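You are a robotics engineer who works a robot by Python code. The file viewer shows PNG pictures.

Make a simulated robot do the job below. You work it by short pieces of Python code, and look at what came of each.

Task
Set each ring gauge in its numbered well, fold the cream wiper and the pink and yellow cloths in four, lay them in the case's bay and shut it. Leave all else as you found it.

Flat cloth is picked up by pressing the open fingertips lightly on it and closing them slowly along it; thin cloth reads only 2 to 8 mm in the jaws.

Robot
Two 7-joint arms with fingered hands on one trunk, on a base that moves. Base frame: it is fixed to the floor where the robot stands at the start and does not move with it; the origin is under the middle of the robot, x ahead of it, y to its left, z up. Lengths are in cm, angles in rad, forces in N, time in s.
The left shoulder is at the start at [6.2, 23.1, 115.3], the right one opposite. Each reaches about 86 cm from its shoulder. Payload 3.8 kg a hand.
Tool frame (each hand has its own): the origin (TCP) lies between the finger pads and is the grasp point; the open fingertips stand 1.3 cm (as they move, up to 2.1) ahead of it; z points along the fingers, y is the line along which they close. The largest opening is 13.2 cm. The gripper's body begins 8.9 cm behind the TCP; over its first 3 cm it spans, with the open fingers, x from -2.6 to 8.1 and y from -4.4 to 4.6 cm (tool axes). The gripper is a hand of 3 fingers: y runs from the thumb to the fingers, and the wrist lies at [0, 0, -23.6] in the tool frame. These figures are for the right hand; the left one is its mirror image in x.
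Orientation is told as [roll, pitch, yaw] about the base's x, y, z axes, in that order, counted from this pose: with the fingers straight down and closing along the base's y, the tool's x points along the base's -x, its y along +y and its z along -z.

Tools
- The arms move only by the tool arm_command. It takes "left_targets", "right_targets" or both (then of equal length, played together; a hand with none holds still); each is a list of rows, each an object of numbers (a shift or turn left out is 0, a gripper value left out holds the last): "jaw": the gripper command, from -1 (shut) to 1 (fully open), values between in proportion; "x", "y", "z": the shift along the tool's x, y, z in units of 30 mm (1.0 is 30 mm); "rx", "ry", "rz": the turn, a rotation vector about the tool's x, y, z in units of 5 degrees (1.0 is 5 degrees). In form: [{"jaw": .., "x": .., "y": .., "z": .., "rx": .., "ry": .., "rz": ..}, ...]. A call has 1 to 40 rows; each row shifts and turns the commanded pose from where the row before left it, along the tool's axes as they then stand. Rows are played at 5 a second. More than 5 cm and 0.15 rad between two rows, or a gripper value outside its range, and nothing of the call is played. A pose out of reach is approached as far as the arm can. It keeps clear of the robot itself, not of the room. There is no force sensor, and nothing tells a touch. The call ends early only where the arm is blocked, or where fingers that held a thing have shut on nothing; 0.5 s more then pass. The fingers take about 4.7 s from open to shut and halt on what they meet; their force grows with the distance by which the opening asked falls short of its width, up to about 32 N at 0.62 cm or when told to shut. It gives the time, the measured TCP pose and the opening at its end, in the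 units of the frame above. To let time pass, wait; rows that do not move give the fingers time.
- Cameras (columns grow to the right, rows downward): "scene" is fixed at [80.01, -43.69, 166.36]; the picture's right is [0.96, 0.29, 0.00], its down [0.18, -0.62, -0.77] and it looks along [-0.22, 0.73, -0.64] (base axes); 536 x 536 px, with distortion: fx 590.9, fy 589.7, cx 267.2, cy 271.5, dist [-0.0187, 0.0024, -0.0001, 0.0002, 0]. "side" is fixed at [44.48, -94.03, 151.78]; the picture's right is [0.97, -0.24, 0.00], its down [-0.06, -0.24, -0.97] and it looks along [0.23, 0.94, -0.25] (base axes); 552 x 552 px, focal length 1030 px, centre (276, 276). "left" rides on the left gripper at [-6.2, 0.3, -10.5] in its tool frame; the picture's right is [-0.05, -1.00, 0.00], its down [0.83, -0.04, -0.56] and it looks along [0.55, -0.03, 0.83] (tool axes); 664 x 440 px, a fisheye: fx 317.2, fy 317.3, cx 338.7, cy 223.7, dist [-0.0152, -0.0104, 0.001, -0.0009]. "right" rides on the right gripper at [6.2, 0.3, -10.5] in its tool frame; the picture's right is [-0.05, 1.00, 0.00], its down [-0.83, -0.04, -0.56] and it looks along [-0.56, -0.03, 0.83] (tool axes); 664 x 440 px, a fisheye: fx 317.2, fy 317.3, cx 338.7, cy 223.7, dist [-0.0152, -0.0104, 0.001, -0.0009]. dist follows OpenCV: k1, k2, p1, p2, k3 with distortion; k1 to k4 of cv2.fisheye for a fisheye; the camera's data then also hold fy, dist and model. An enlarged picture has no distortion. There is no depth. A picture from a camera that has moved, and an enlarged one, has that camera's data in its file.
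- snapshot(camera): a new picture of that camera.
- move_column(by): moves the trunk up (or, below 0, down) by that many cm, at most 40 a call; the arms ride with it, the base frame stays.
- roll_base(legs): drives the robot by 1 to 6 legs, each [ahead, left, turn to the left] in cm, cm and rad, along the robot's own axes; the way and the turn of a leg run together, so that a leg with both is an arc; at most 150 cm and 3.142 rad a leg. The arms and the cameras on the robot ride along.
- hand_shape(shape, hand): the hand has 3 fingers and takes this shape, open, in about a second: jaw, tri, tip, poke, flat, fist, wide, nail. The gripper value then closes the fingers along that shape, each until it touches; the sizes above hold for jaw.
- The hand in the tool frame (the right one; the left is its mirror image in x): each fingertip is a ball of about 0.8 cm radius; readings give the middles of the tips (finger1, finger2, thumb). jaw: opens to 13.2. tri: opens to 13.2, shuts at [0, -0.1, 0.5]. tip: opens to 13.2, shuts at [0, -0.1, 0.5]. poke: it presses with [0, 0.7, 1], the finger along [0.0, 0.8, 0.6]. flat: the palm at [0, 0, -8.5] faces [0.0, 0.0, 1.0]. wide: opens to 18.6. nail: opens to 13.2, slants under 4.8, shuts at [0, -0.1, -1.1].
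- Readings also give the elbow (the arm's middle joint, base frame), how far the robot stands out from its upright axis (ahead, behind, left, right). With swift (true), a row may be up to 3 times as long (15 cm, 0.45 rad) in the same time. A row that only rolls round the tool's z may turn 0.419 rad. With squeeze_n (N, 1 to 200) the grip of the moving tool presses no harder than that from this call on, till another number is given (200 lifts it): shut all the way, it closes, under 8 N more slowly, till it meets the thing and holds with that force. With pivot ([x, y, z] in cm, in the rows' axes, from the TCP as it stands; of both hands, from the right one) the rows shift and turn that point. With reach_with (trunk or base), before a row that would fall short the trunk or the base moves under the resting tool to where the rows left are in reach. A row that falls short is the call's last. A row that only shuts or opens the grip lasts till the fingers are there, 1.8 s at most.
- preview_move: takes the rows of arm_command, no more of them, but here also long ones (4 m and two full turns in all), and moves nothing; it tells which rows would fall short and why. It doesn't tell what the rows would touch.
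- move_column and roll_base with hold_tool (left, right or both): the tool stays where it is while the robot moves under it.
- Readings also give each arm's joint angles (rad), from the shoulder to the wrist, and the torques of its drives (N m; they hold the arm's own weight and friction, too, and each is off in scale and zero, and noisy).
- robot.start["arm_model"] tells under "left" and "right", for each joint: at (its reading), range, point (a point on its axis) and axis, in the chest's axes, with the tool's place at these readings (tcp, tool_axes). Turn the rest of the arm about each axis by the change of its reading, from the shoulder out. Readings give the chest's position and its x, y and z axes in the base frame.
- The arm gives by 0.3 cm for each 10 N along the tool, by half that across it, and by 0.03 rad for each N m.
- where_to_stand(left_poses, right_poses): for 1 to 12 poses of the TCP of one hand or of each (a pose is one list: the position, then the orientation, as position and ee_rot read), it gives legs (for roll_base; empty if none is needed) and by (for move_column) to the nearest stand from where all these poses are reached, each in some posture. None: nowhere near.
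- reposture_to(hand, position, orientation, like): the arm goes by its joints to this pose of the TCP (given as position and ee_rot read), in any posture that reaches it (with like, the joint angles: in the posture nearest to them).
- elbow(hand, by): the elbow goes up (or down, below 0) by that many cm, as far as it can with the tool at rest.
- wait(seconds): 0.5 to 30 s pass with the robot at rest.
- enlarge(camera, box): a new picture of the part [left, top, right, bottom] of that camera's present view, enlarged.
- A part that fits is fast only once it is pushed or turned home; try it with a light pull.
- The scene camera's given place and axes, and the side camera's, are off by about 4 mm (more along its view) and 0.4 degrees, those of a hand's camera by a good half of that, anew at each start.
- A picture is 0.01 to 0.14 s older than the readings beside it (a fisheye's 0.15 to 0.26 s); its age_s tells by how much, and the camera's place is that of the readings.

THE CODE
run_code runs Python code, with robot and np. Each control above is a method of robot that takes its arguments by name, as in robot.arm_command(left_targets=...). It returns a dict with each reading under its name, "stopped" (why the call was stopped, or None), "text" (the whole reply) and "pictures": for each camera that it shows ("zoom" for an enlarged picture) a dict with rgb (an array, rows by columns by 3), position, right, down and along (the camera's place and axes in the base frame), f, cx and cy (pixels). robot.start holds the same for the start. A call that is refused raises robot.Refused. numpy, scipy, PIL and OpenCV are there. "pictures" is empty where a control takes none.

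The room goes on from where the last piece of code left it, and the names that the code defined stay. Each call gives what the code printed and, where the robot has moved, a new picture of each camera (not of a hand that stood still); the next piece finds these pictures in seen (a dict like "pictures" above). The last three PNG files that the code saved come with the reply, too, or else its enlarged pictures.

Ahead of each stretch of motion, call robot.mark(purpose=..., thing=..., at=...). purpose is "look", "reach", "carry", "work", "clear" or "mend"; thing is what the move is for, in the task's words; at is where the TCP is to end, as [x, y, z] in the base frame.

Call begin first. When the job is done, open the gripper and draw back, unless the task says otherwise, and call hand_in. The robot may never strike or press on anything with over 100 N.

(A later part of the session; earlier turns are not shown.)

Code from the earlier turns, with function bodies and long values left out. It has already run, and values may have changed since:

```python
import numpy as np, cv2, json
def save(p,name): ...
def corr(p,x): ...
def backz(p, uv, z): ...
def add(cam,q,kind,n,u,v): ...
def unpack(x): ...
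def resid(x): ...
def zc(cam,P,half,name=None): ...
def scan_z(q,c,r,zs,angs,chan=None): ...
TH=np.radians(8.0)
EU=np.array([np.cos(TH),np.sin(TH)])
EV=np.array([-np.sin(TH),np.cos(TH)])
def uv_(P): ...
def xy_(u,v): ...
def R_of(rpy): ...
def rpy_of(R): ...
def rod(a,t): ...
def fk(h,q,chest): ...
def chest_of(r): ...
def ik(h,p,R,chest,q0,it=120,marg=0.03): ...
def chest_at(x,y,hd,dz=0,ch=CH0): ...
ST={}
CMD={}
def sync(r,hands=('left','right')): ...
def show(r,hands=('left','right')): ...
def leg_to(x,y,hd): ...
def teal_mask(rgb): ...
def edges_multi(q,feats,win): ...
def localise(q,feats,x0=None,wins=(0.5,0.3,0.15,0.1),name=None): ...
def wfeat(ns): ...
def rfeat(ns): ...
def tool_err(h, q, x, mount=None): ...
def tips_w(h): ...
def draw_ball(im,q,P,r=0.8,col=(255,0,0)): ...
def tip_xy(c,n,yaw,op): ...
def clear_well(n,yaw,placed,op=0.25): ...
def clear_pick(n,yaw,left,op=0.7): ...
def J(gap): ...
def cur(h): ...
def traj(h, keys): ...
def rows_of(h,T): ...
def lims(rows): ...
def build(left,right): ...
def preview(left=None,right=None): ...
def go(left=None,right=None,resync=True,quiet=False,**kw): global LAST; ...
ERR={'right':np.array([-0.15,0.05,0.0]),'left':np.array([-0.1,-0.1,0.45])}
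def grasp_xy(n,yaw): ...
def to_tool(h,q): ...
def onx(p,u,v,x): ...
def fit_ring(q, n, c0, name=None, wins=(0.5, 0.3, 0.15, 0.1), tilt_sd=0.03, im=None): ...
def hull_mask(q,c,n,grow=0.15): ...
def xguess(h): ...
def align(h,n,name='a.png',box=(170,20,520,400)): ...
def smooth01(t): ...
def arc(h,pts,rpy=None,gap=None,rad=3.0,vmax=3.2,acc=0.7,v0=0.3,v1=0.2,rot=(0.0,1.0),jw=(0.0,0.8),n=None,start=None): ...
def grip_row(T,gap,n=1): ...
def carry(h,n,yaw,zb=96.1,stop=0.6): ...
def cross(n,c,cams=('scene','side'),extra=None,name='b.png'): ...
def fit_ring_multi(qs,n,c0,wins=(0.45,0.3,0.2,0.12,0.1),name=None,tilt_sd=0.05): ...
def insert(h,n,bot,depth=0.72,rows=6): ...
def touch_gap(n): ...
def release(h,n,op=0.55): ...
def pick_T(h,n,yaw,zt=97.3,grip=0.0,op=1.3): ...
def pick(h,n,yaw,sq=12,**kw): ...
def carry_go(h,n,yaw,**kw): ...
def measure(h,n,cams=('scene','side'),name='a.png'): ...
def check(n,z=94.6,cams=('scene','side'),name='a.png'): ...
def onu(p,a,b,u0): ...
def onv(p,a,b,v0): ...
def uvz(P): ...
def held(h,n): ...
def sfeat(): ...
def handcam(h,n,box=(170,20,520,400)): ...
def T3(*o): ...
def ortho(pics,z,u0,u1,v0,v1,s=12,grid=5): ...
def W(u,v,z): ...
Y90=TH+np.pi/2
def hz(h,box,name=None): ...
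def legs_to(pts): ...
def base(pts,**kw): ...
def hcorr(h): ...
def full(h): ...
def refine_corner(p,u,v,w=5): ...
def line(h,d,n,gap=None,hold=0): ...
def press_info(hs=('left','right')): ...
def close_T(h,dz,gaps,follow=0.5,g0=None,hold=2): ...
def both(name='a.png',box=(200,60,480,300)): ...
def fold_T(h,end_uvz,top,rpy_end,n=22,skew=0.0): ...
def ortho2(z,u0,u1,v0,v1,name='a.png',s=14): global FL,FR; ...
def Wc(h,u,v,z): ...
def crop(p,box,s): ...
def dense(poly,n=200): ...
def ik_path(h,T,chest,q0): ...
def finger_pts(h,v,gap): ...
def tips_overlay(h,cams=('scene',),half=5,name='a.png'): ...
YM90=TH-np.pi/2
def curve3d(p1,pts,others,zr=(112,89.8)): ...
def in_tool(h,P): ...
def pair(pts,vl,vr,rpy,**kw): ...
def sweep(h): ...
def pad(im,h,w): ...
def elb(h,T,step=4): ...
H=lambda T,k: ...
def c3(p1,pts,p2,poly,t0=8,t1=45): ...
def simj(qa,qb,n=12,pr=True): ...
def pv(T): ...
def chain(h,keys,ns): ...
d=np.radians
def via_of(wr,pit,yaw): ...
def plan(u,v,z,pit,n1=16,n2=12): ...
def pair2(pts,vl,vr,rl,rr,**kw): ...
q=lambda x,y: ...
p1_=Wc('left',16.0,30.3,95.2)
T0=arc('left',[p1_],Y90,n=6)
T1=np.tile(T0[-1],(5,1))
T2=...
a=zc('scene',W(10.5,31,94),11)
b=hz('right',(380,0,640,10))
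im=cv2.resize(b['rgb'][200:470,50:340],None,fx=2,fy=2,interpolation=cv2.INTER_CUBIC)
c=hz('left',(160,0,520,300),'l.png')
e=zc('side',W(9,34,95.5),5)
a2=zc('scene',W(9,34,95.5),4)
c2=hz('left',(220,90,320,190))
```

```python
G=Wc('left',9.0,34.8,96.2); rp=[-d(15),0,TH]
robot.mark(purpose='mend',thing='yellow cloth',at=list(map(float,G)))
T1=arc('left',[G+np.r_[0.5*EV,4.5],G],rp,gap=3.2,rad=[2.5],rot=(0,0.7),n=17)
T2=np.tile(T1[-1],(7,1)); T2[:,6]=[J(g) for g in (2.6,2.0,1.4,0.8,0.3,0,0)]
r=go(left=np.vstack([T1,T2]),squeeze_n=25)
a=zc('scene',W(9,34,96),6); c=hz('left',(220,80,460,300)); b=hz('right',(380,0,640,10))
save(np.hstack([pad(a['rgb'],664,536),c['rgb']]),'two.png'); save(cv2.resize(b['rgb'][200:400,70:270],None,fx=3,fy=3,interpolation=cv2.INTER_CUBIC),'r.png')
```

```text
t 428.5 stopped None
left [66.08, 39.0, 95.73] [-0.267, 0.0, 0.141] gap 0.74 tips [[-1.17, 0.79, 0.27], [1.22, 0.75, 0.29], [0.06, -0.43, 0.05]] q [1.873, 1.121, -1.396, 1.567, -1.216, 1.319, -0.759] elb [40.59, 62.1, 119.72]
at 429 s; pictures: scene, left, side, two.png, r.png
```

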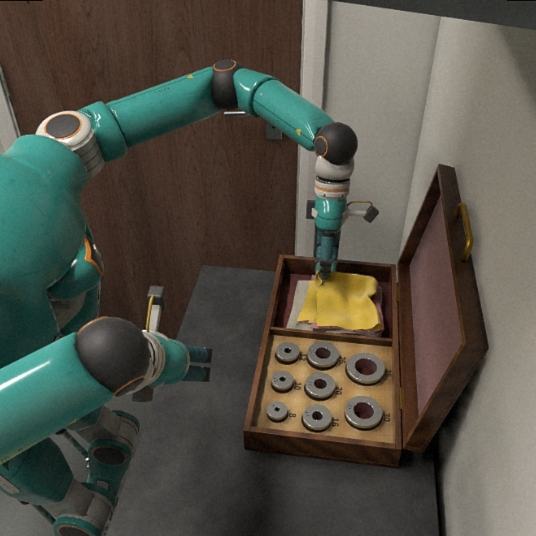

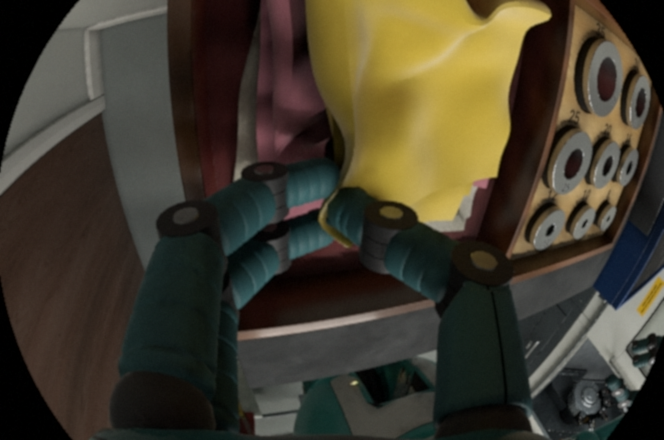

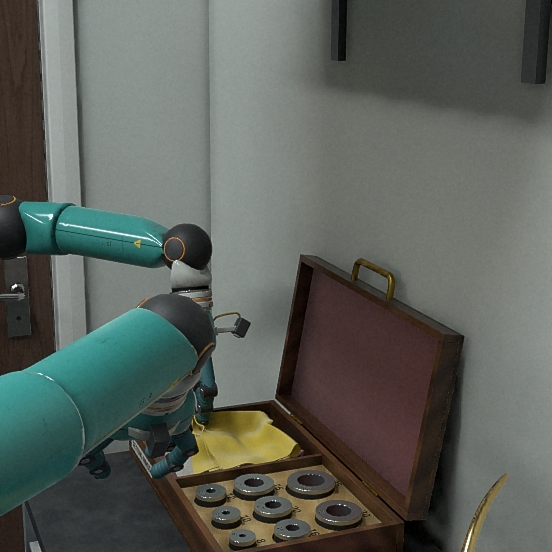

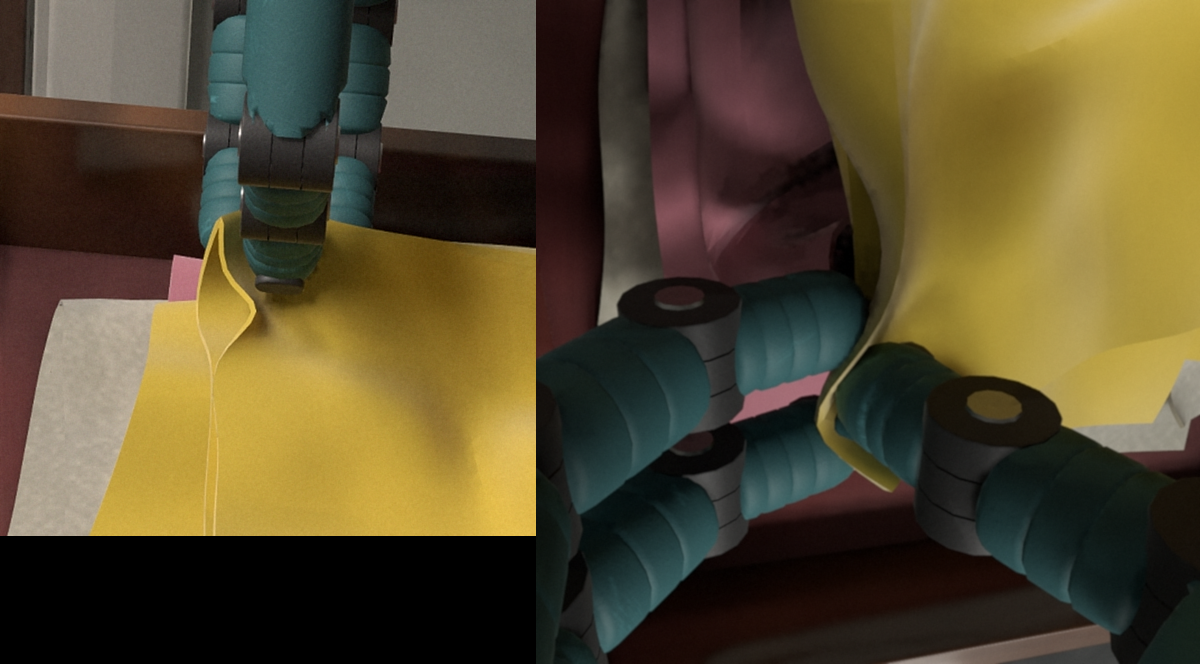

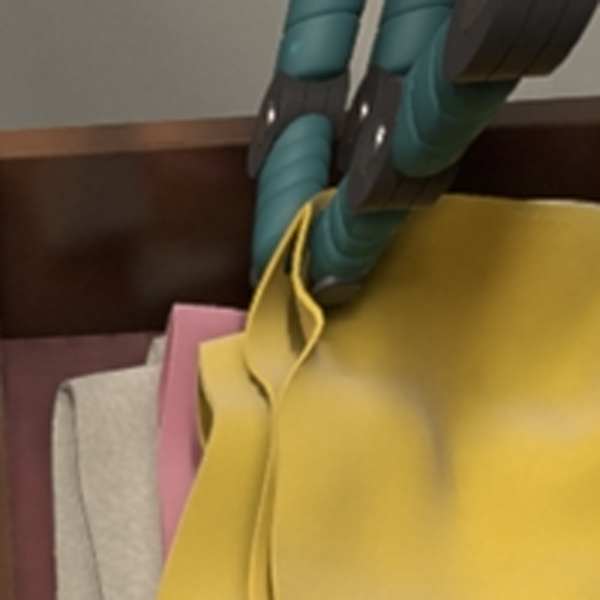

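```python
TL=arc('left',[Wc('left',11.5,32.5,106),Wc('left',5,31,117),Wc('left',-3,32,124),Wc('left',-11,34.7,124)],[0,0,Y90-d(5)],rad=[4,5,4],rot=(0.35,1.0),n=34)
TR=arc('right',[Wc('right',-11,17.5,113)],[0,d(80),YM90],gap=3.4,n=34,rot=(0.2,1))
robot.mark(purpose='mend',thing='yellow cloth',at=list(map(float,TL[-1,:3])))
T_,a_=build(TL,TR); t=robot.preview_move(**a_)['text']; print(t)
if t.startswith('every row'):
    r=go(left=H(TL,5),right=H(TR,5))
    P=np.array(ST['left_position'])+[0,0,-12]
    hA=zc('scene',P,15); hC=hz('right',(170,0,530,10)); pk=zc('scene',W(11,30,93),13,'pk.png')
    save(np.hstack([pad(hA['rgb'],664,536),hC['rgb']]),'two.png')
```

```text
every row is in reach
left fingertips at the last pose, as now bent (base frame): [[45.6, 37.3, 123.3], [45.7, 34.9, 123.3], [46.8, 36.2, 123.6]]
right fingertips at the last pose, as now bent (base frame): [[51.6, 20.0, 114.1], [51.7, 19.6, 111.7], [46.0, 18.8, 112.9]]
t 436.4 stopped None
left [46.47, 36.17, 123.68] [0.002, -0.003, 1.625] gap 0.37 tips [[-1.25, 0.7, 0.46], [1.15, 0.75, 0.38], [0.0, -0.42, 0.09]] q [2.679, 1.246, -1.48, 1.796, -0.761, 1.866, 1.124] elb [31.28, 59.6, 136.7]
right [48.97, 18.77, 112.99] [0.012, 1.4, -1.419] gap 3.4 tips [[1.23, 2.65, 0.59], [-1.22, 2.6, 0.51], [0.04, -2.67, 0.45]] q [1.292, 1.51, -0.768, 2.398, 2.702, -0.389, 0.545] elb [43.58, -32.89, 115.51]
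at 436 s; pictures: scene, right, left, side, pk.png, two.png
```

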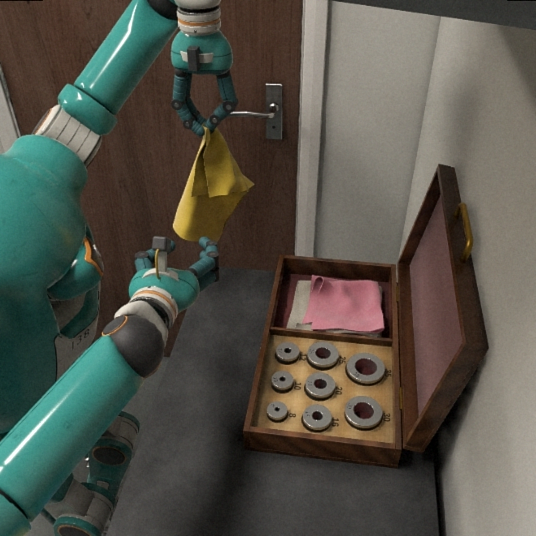

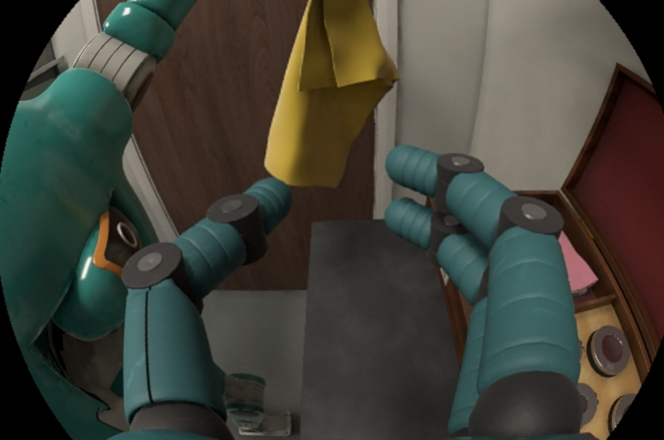

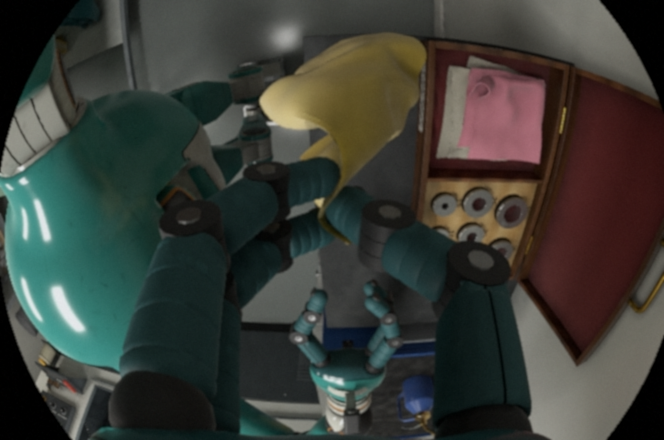

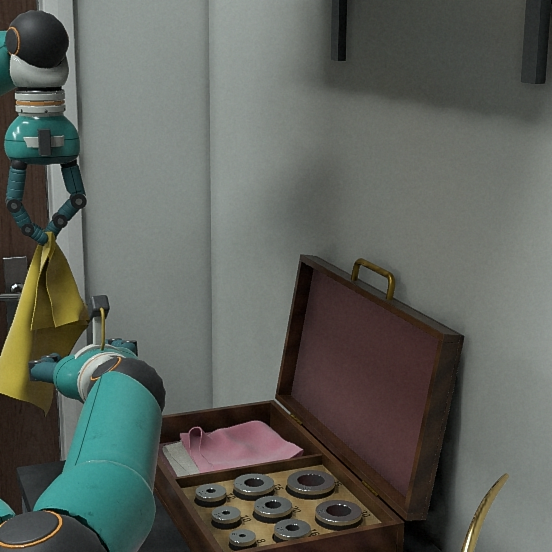

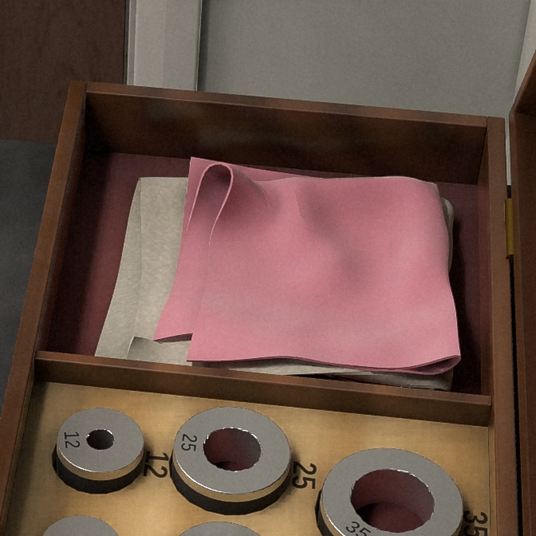

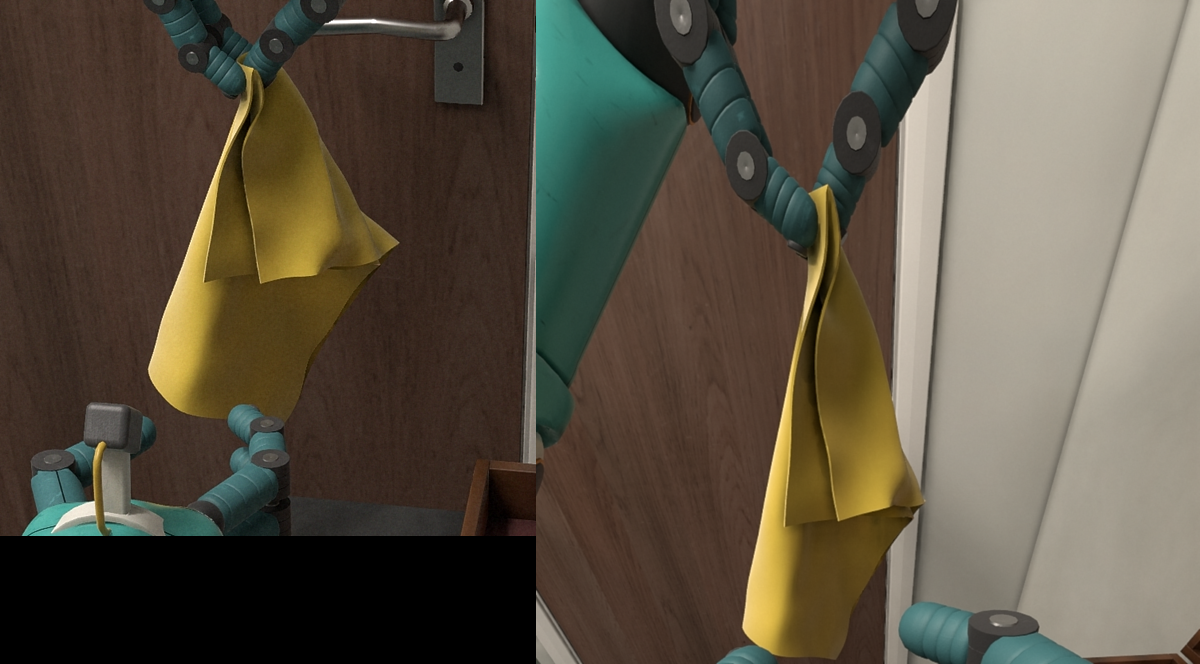

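```python
P=np.array(ST['left_position'])+[0,0,-9]
hA=zc('scene',P+np.r_[2*EU,0],8); hC=hz('right',(280,0,420,130)); hS=zc('side',P+np.r_[2*EU,0],6.5)
save(np.hstack([pad(hA['rgb'],664,536),hC['rgb']]),'two.png'); save(hS,'s.png')
```

```text
at 439 s; pictures: two.png, s.png
```

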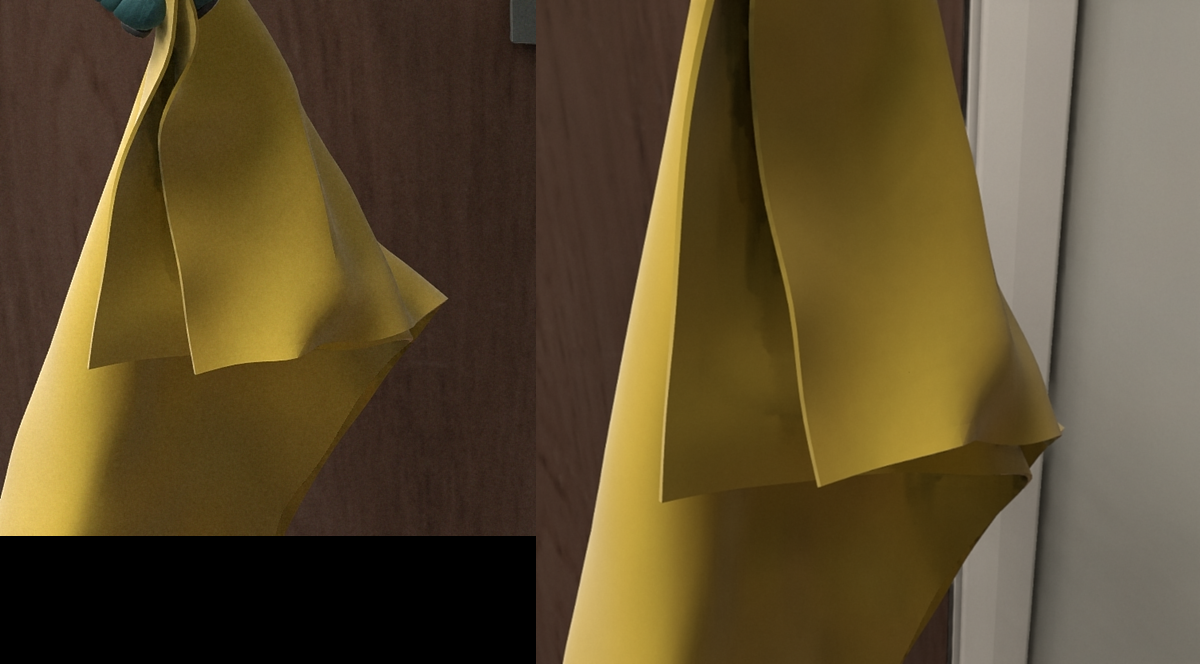

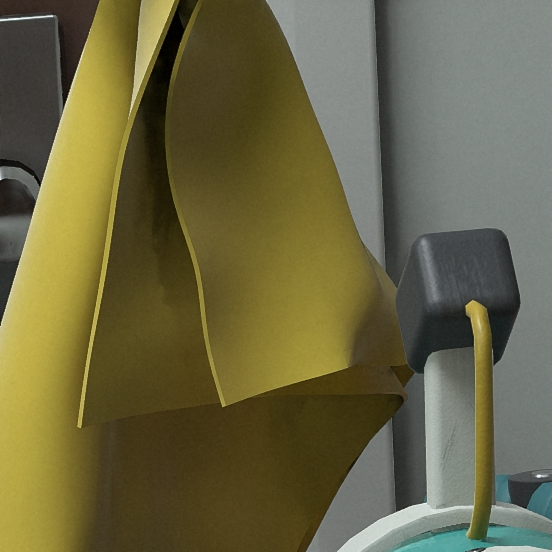

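```python
print('T2',T3((hA,90,368),(hC,662-536,501),(hS,79,428)))
print('T1',T3((hA,195,374),(hC,819-536,487),(hS,223,406)))
print('bend',T3((hA,302,356),(hC,966-536,443),(hS,352,366)))
print('far',T3((hA,447,297),(hC,1063-536,429)))
print('T1 edge up'); c3(hC,[(800-536,380),(787-536,290),(760-536,160)],hA,[(195,374),(178,270),(160,160),(163,110)],t0=18,t1=40)
print('T2 edge up'); c3(hC,[(667-536,400),(675-536,280),(682-536,140)],hA,[(90,368),(100,290),(115,180),(135,115)],t0=18,t1=40)
print('T2 bottom'); c3(hC,[(740-536,490),(810-536,482)],hA,[(90,368),(140,361),(190,355),(260,348)],t0=18,t1=40)
```

```text
T2 (array([-14.06,  32.65, 112.21]), [0.08, 0.14, 0.08])
T1 (array([-10.81,  32.47, 112.4 ]), [0.07, 0.16, 0.1])
bend (array([ -7.72,  33.22, 112.83]), [0.06, 0.12, 0.07])
far (array([ -4.47,  40.06, 110.88]), [0.14, 0.14])
T1 edge up
(264, 380) [-11.03  32.63 114.2 ] 0.1
(251, 290) [-11.19  32.8  115.68] 0.1
(224, 160) [-11.56  33.52 117.56] 0.1
T2 edge up
(131, 400) [-13.52  31.54 114.27] 0.0
(139, 280) [-13.09  31.31 116.22] 0.1
(146, 140) [-12.74  31.61 118.11] 0.1
T2 bottom
(204, 490) [-12.51  34.45 111.59] 0.1
(274, 482) [-10.96  35.39 111.36] 0.1
at 439 s; pictures: none, as the robot has not moved
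```

```python
robot.mark(purpose='reach',thing='yellow cloth',at=list(map(float,Wc('right',-11.3,32.3,113.9))))
TL=arc('left',[CMD['left'][0]+[0,0,0.01]],[0,0,Y90+d(35)],n=12)
TR=arc('right',[Wc('right',-11.3,25,115.2)],[0,d(78),YM90],gap=3.0,n=12)
r=go(left=H(TL,7),right=H(TR,7))
P=W(-11,32,115)
hA=zc('scene',P,7); hC=hz('right',(250,30,420,200)); hS=zc('side',P,6.5)
save(np.hstack([pad(hA['rgb'],664,536),hC['rgb']]),'two.png')
```

```text
t 442.9 stopped None
left [46.43, 36.13, 123.64] [0.002, 0.002, 2.321] gap 0.37 tips [[-1.25, 0.7, 0.46], [1.15, 0.75, 0.38], [0.0, -0.42, 0.09]] q [2.751, 1.253, -1.573, 1.799, -0.738, 1.829, 1.785] elb [30.3, 59.41, 137.5]
right [47.61, 26.17, 115.18] [-0.014, 1.358, -1.447] gap 2.96 tips [[1.17, 2.4, 0.49], [-1.16, 2.38, 0.61], [0.01, -2.4, 0.43]] q [1.799, 1.333, -1.164, 2.386, 2.231, -0.206, 1.136] elb [49.51, -26.62, 120.31]
at 443 s; pictures: scene, right, left, side, two.png
```

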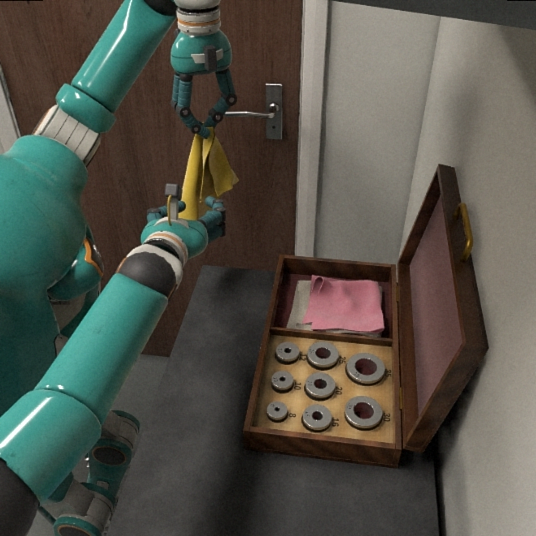

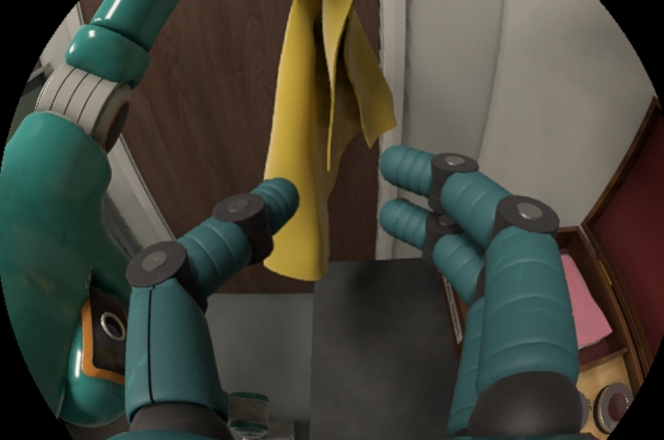

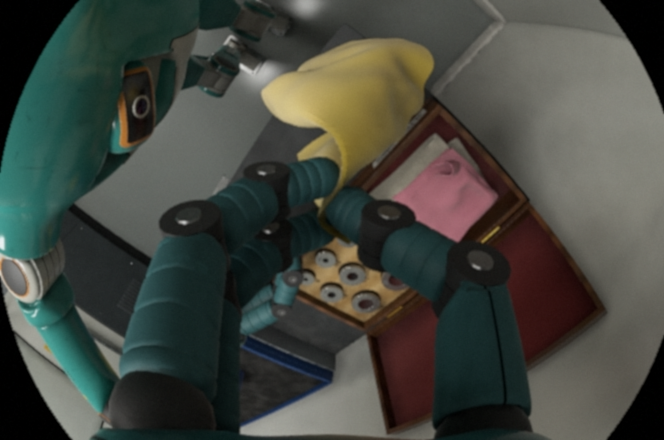

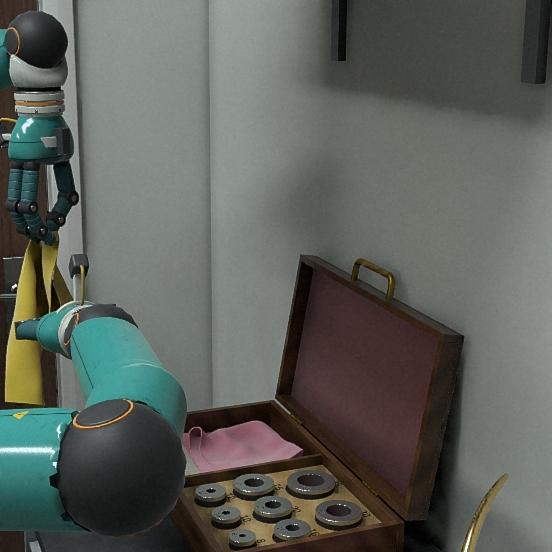

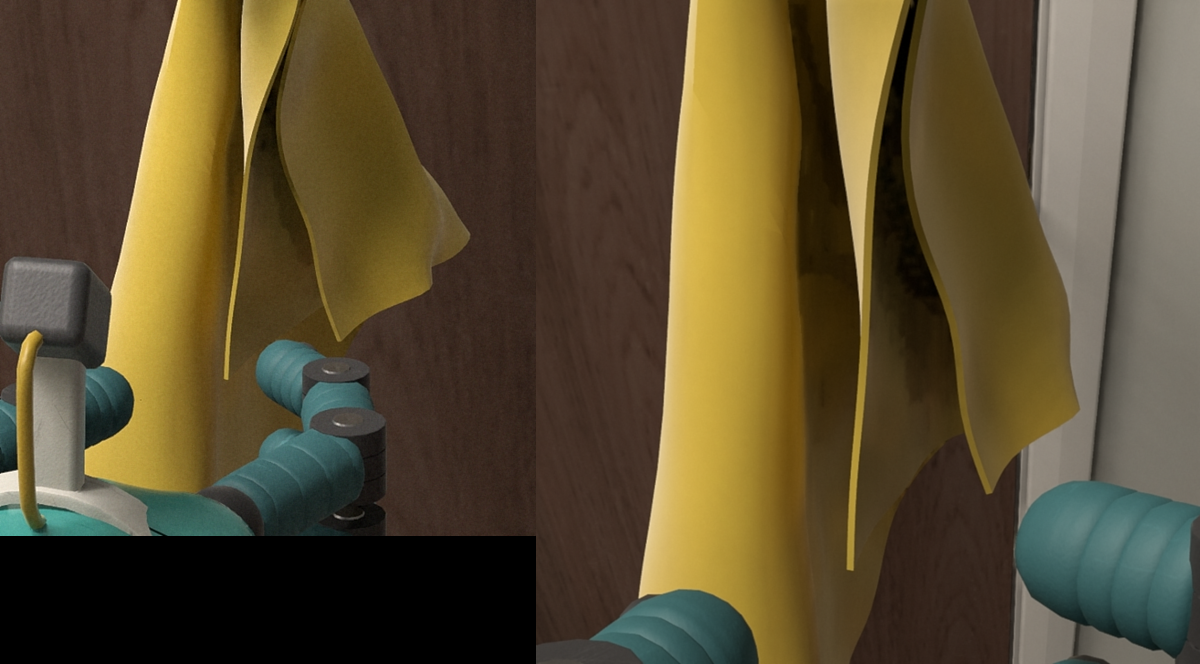

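```python
print('T2',T3((hA,226,379),(hC,850-536,570)))
print('T1',T3((hA,340,341),(hC,989-536,492)))
for v in (30.5,31,31.5): print(v,[uvz(onv(hC,x-536,y,v)) for x,y in [(850,570),(857,450),(866,310),(880,140)]])
print([uvz(P+ERR['right']) for P in tips_w('right')])
```

```text
T2 (array([-11.82,  29.79, 113.08]), [0.03, 0.03])
T1 (array([ -9.34,  32.14, 112.93]), [0.03, 0.03])
30.5 [array([-11.87,  30.5 , 112.52]), array([-11.59,  30.5 , 114.83]), array([-11.3 ,  30.5 , 117.02]), array([-10.99,  30.5 , 119.15])]
31 [array([-11.9 ,  31.  , 112.15]), array([-11.61,  31.  , 114.54]), array([-11.32,  31.  , 116.81]), array([-10.99,  31.  , 119.02])]
31.5 [array([-11.94,  31.5 , 111.78]), array([-11.63,  31.5 , 114.25]), array([-11.33,  31.5 , 116.59]), array([-11.  ,  31.5 , 118.88])]
[array([ -8.93,  25.69, 116.21]), array([ -8.96,  25.32, 113.91]), array([-13.73,  25.4 , 115.11])]
at 443 s; pictures: none, as the robot has not moved
```

```python
tgt=W(-11.7,32.1,114.1)-ERR['right']
T1=arc('right',[W(-11.7,28,114.8)-ERR['right'],tgt],None,gap=2.4,vmax=1.3,rad=[2])
T2=np.tile(T1[-1],(6,1)); T2[:,6]=[J(g) for g in (1.7,1.0,0.4,0,0,0)]
r=go(right=np.vstack([T1,T2]),squeeze_n=25)
z5=hz('right',(220,50,460,290)); hA=zc('scene',W(-11,32,115),6)
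save(np.hstack([pad(hA['rgb'],664,536),z5['rgb']]),'two.png')
```

```text
t 449.4 stopped None
right [46.26, 33.19, 114.12] [-0.019, 1.361, -1.45] gap 0.41 tips [[1.17, 0.53, 0.32], [-1.19, 0.42, 0.18], [-0.02, -0.43, 0.16]] q [2.241, 1.107, -1.662, 2.323, 2.166, 0.126, 1.265] elb [51.8, -18.21, 127.9]
at 449 s; pictures: scene, right, side, two.png
```

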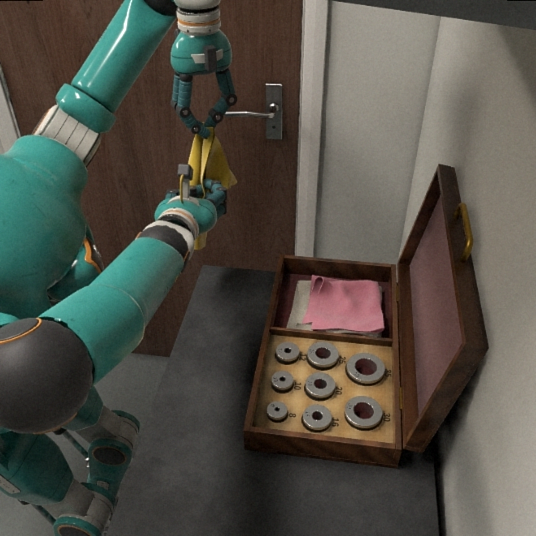

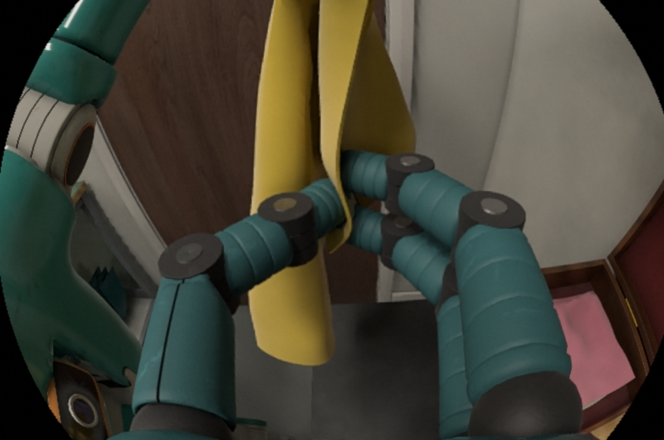

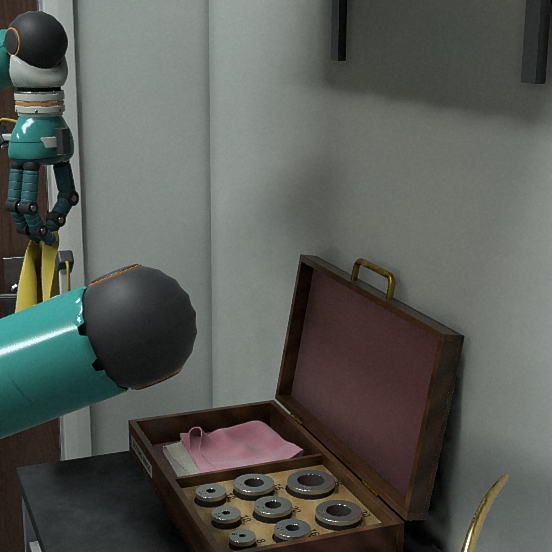

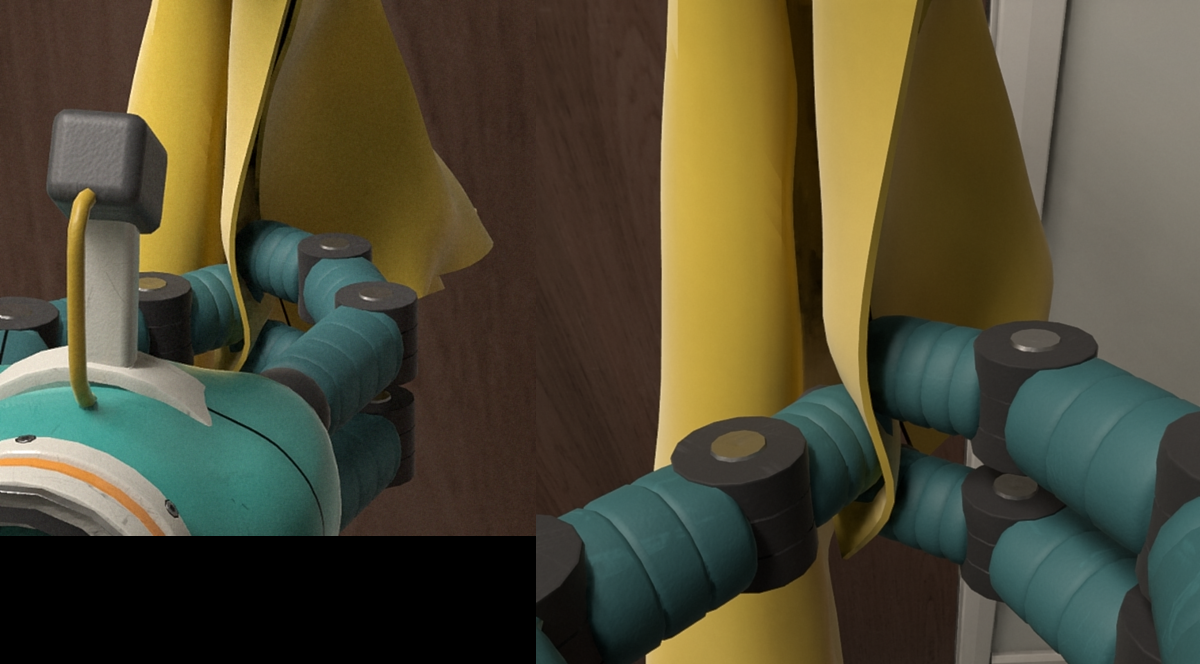

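```python
R1=arc('right',[Wc('right',-11.3,26,115.8),Wc('right',-11,25.3,121.5)],[0,d(55),YM90],rad=[4],n=11,v1=0.5)
L1=arc('left',[Wc('left',-11,34.7,118.8)],[0,0,Y90],n=11)
L1[-2:,6]=[J(0.5),J(1.3)]
Ra=np.tile(R1[-1],(3,1)); Ra[:,2]+=[0.3,0.7,1.2]
R2=arc('right',[Wc('right',-7.5,14,127)],[0,d(12),YM90],start=Ra[-1],n=20,v0=0.5)
La=np.tile(L1[-1],(4,1)); La[:,6]=[J(g) for g in (2.0,2.7,3.3,3.4)]; La[:,2]+=[0,0.1,0.3,0.5]; La[:,:2]+=np.outer([0,0.1,0.4,0.9],EV)
L2=arc('left',[Wc('left',-9,37.5,118),Wc('left',-6.5,32,109)],[0,d(72),Y90],start=La[-1],rad=[4],n=19,v0=0.6)
TL=np.vstack([L1,La,L2]); TR=np.vstack([R1,Ra,R2])
print(len(TL),len(TR),np.round(np.linalg.norm(TL[:16,:3]+ERR['left']-TR[:16,:3]-ERR['right'],axis=1),1))
elb('left',TL,7)
T_,a_=build(TL,TR); t=robot.preview_move(**a_)['text']; print(t)
if t.startswith('every row'):
    robot.mark(purpose='work',thing='yellow cloth',at=list(map(float,TR[-1,:3])))
    r=go(left=H(TL,5),right=H(TR,5))
    k1=hz('left',(160,0,520,330)); k2=hz('right',(180,0,500,300))
    save(np.hstack([k1['rgb'],k2['rgb']]),'two.png')
```

```text
34 34 [10.1  9.7  9.4  9.2  9.1  9.   9.   9.1  9.3  9.6  9.8  9.9 10.1 10.4 11.1 11.7]
left 6 [ 2.62  1.29 -1.48  1.92 -0.8   1.77  1.43] 0.01 elb [-22.35  61.49 135.24] wr [-11.08  34.98 143.29]
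left 13 [ 2.6   1.3  -1.47  1.95 -0.81  1.76  1.24] 0.01 elb [-22.41  62.02 134.75] wr [-11.12  35.38 142.31]
left 20 [ 2.36  1.51 -1.35  2.   -0.81  1.56  1.09] 0.0 elb [-24.43  67.37 129.54] wr [ -8.82  43.54 138.65]
left 27 [ 1.8   1.75 -1.23  2.14 -0.48  0.94  0.54] 0.0 elb [-29.67  72.4  123.04] wr [ -7.12  52.77 123.98]
left 33 [ 1.51  1.74 -1.19  2.15 -0.11  0.79  0.06] 0.0 elb [-29.79  73.04 120.71] wr [ -6.61  54.76 115.89]
every row is in reach
left fingertips at the last pose, as now bent (base frame): [[50.5, 34.1, 107.4], [50.6, 33.4, 109.6], [51.6, 34.2, 108.6]]
right fingertips at the last pose, as now bent (base frame): [[53.3, 17.2, 127.0], [53.5, 14.8, 126.6], [52.5, 15.9, 126.9]]
t 459.9 stopped None
left [51.18, 34.21, 108.65] [-0.005, 1.251, 1.705] gap 3.4 tips [[-1.14, 2.41, 0.54], [1.23, 2.51, 0.48], [0.01, -2.63, 0.39]] q [1.778, 1.756, -1.496, 2.154, -0.058, 0.787, -0.005] elb [22.6, 70.9, 122.28]
right [52.89, 15.9, 127.01] [0.002, 0.208, -1.431] gap 0.15 tips [[1.15, 0.52, 0.35], [-1.23, 0.44, 0.3], [0.04, -0.2, 0.04]] q [2.611, 1.04, -1.363, 1.55, 2.381, -1.749, 1.271] elb [46.59, -15.11, 137.29]
at 460 s; pictures: scene, right, left, side, two.png
```

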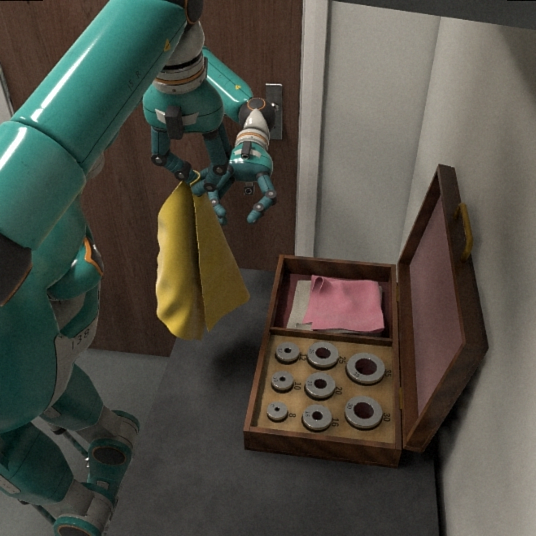

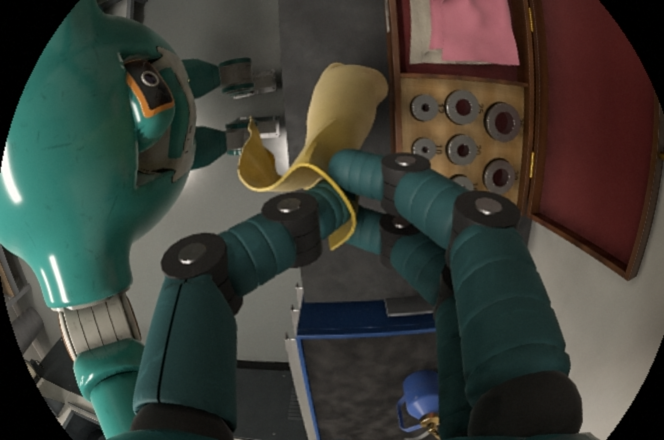

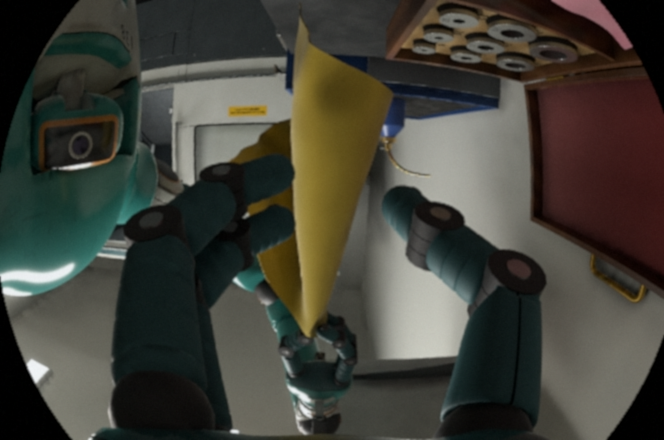

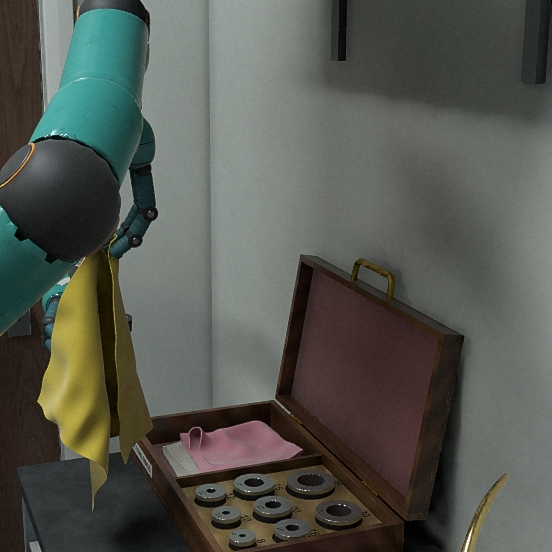

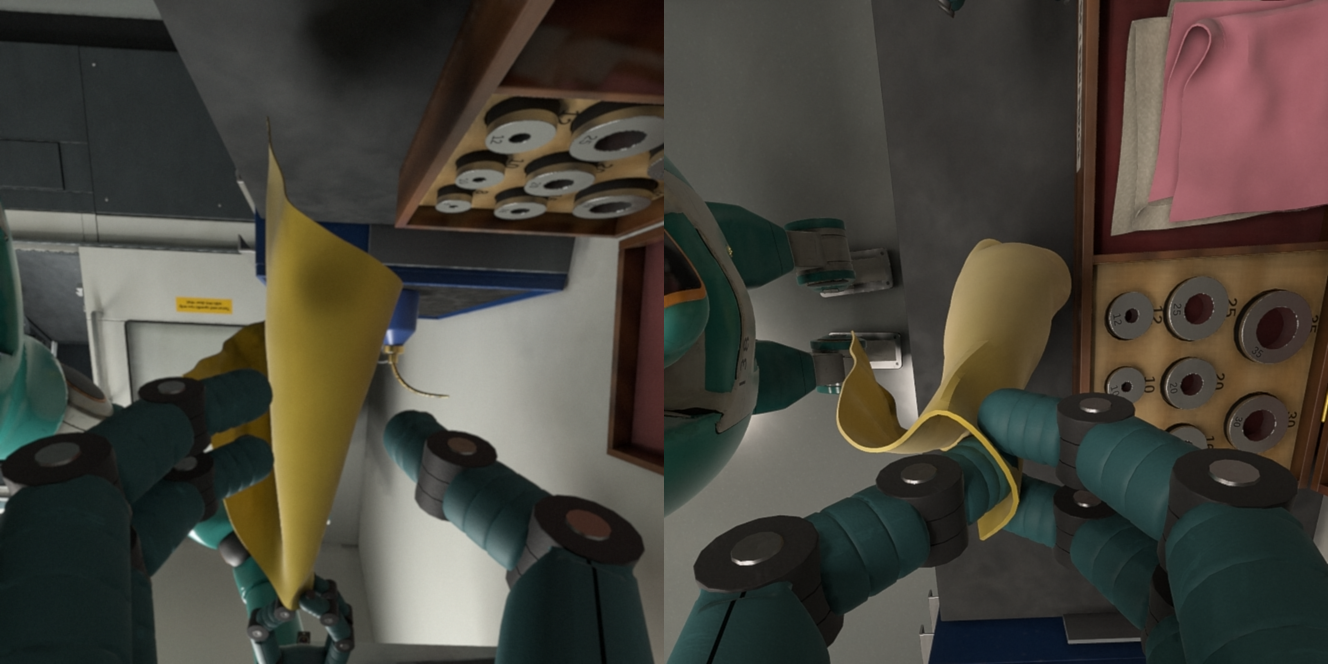

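```python
k4=hz('right',(220,100,320,200)); P=W(-15,16,110)
hA=zc('scene',P,10); hS=zc('side',P,10); k3=hz('left',(180,100,320,300))
save(np.hstack([pad(hA['rgb'],664,536),k4['rgb']]),'two.png'); save(np.hstack([pad(hS['rgb'],664,552),k3['rgb']]),'s.png')
```

```text
at 463 s; pictures: two.png, s.png
```

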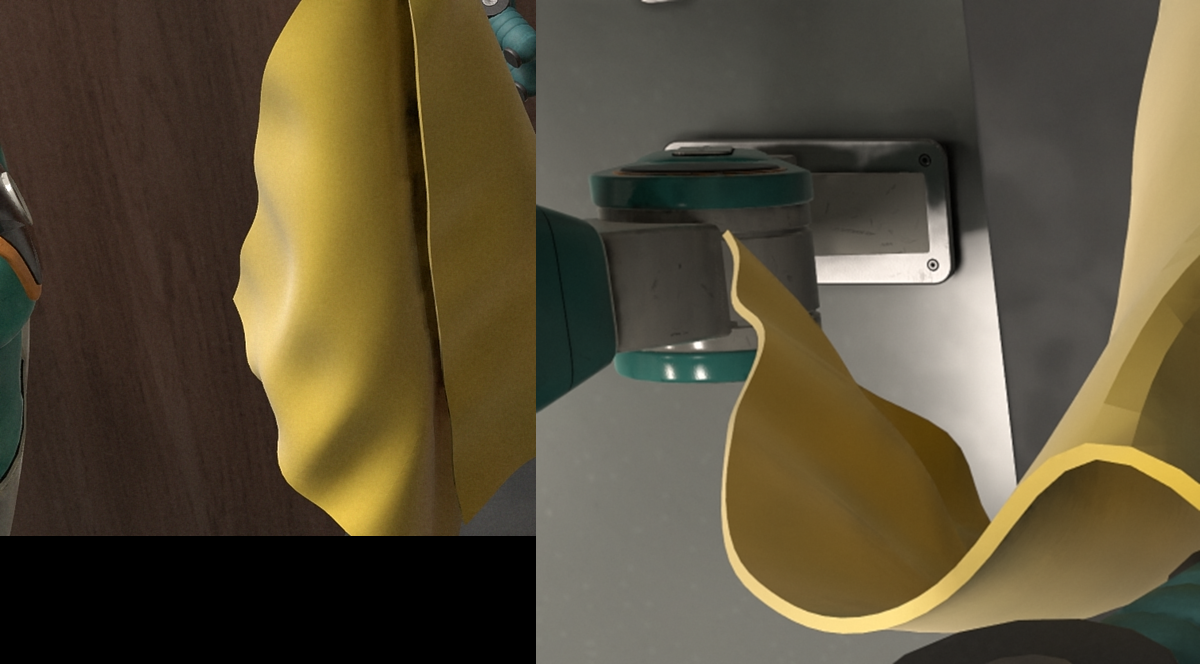

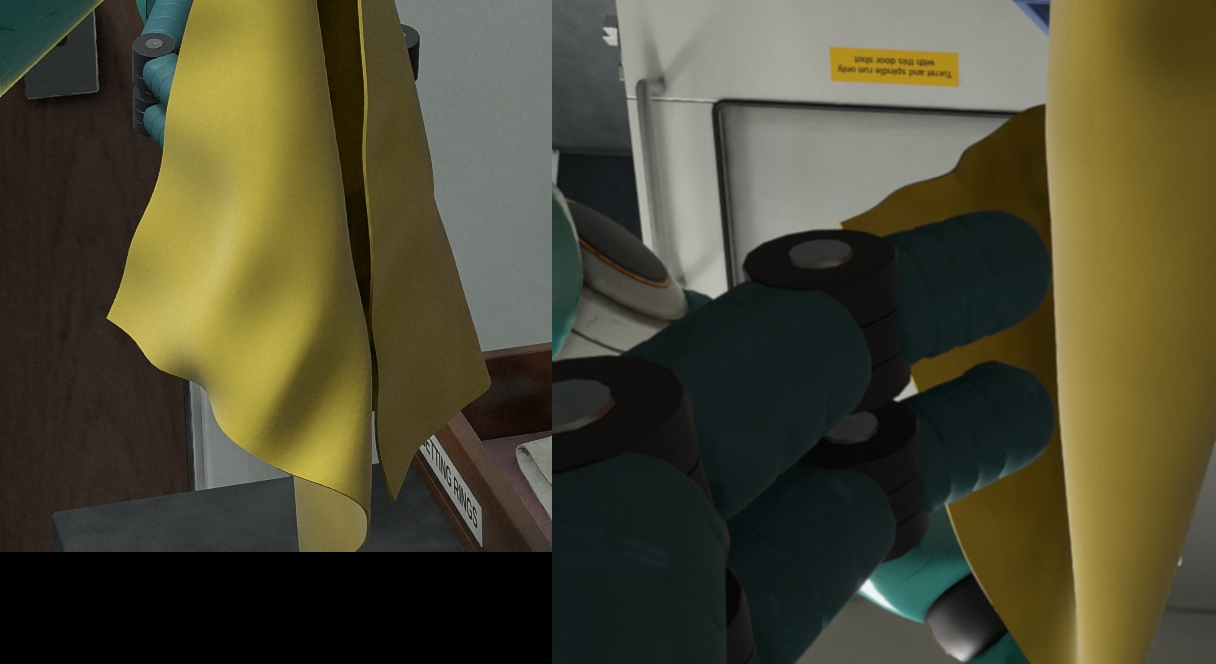

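```python
print('T1',T3((hA,233,299),(k4,727-536,232),(hS,107,319),(k3,840-552,221)))
er=[(x-536,y) for x,y in [(727,232),(737,262),(733,298),(758,328),(752,375),(730,430),(724,510),(740,575),(790,615)]]
print('up'); c3(hS,[(120,280),(135,235),(157,185),(170,110)],k4,er,t0=100,t1=135)
eb=[(x-536,y) for x,y in [(727,232),(770,275),(815,325),(860,385),(930,420),(965,455)]]
print('bottom'); c3(hS,[(135,342),(160,368),(192,381),(215,425)],k4,eb,t0=100,t1=135)
print('other corner',T3((hS,396,500),(hA,465,524)))
```

```text
T1 (array([-16.46,  15.61, 108.83]), [0.07, 0.06, 0.05, 0.11])
up
(120, 280) [-15.98  15.52 110.22] 0.5
(135, 235) [-15.46  14.94 112.03] 0.2
(157, 185) [-15.09  11.8  114.86] 0.7
(170, 110) [-14.12  14.36 116.62] 0.1
bottom
(135, 342) [-15.73  14.48 108.25] 0.2
(160, 368) [-15.1   13.22 107.68] 0.4
(192, 381) [-14.15  12.47 107.34] 0.6
(215, 425) [-13.59  11.5  106.01] 11.3
other corner (array([ -7.32,  11.81, 102.04]), [0.04, 0.04])
at 463 s; pictures: none, as the robot has not moved
```

```python
robot.mark(purpose='reach',thing='yellow cloth',at=list(map(float,Wc('left',-11,18,110.3))))
TR=arc('right',[Wc('right',-4.5,14,127.5)],[0,d(12),YM90-d(27)],n=12)
TL=arc('left',[Wc('left',-11.3,26,112.5)],[0,d(70),Y90],gap=3.2,n=12)
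elb('left',TL,6)
r=go(left=H(TL,7),right=H(TR,7))
P=W(-11.5,19,111)
hA=zc('scene',P,7); hS=zc('side',P,7); k3=hz('left',(260,110,420,290)); k4=hz('right',(220,100,320,200))
save(np.hstack([pad(hA['rgb'],664,536),k4['rgb']]),'two.png'); save(np.hstack([pad(hS['rgb'],664,552),k3['rgb']]),'s.png')
```

```text
left 5 [ 1.72  1.75 -1.32  2.29 -0.14  0.67  0.18] 0.0 elb [-29.82  72.65 122.3 ] wr [ -9.37  51.17 118.39]
left 11 [ 1.6   1.72 -1.08  2.37 -0.27  0.59  0.41] 0.0 elb [-29.07  72.59 121.6 ] wr [-11.41  48.49 120.17]
t 466.5 stopped None
left [47.32, 27.59, 112.09] [0.003, 1.224, 1.716] gap 3.26 tips [[-1.2, 2.4, 0.54], [1.17, 2.43, 0.52], [0.02, -2.58, 0.42]] q [1.979, 1.747, -1.508, 2.372, -0.152, 0.574, 0.271] elb [23.0, 70.38, 123.82]
right [55.94, 16.23, 127.55] [0.002, 0.209, -1.901] gap 0.07 tips [[1.15, 0.52, 0.35], [-1.23, 0.44, 0.3], [0.04, -0.2, 0.04]] q [2.69, 1.023, -1.484, 1.496, 2.33, -1.709, 1.649] elb [45.62, -14.39, 138.61]
at 467 s; pictures: scene, right, left, side, two.png, s.png
```

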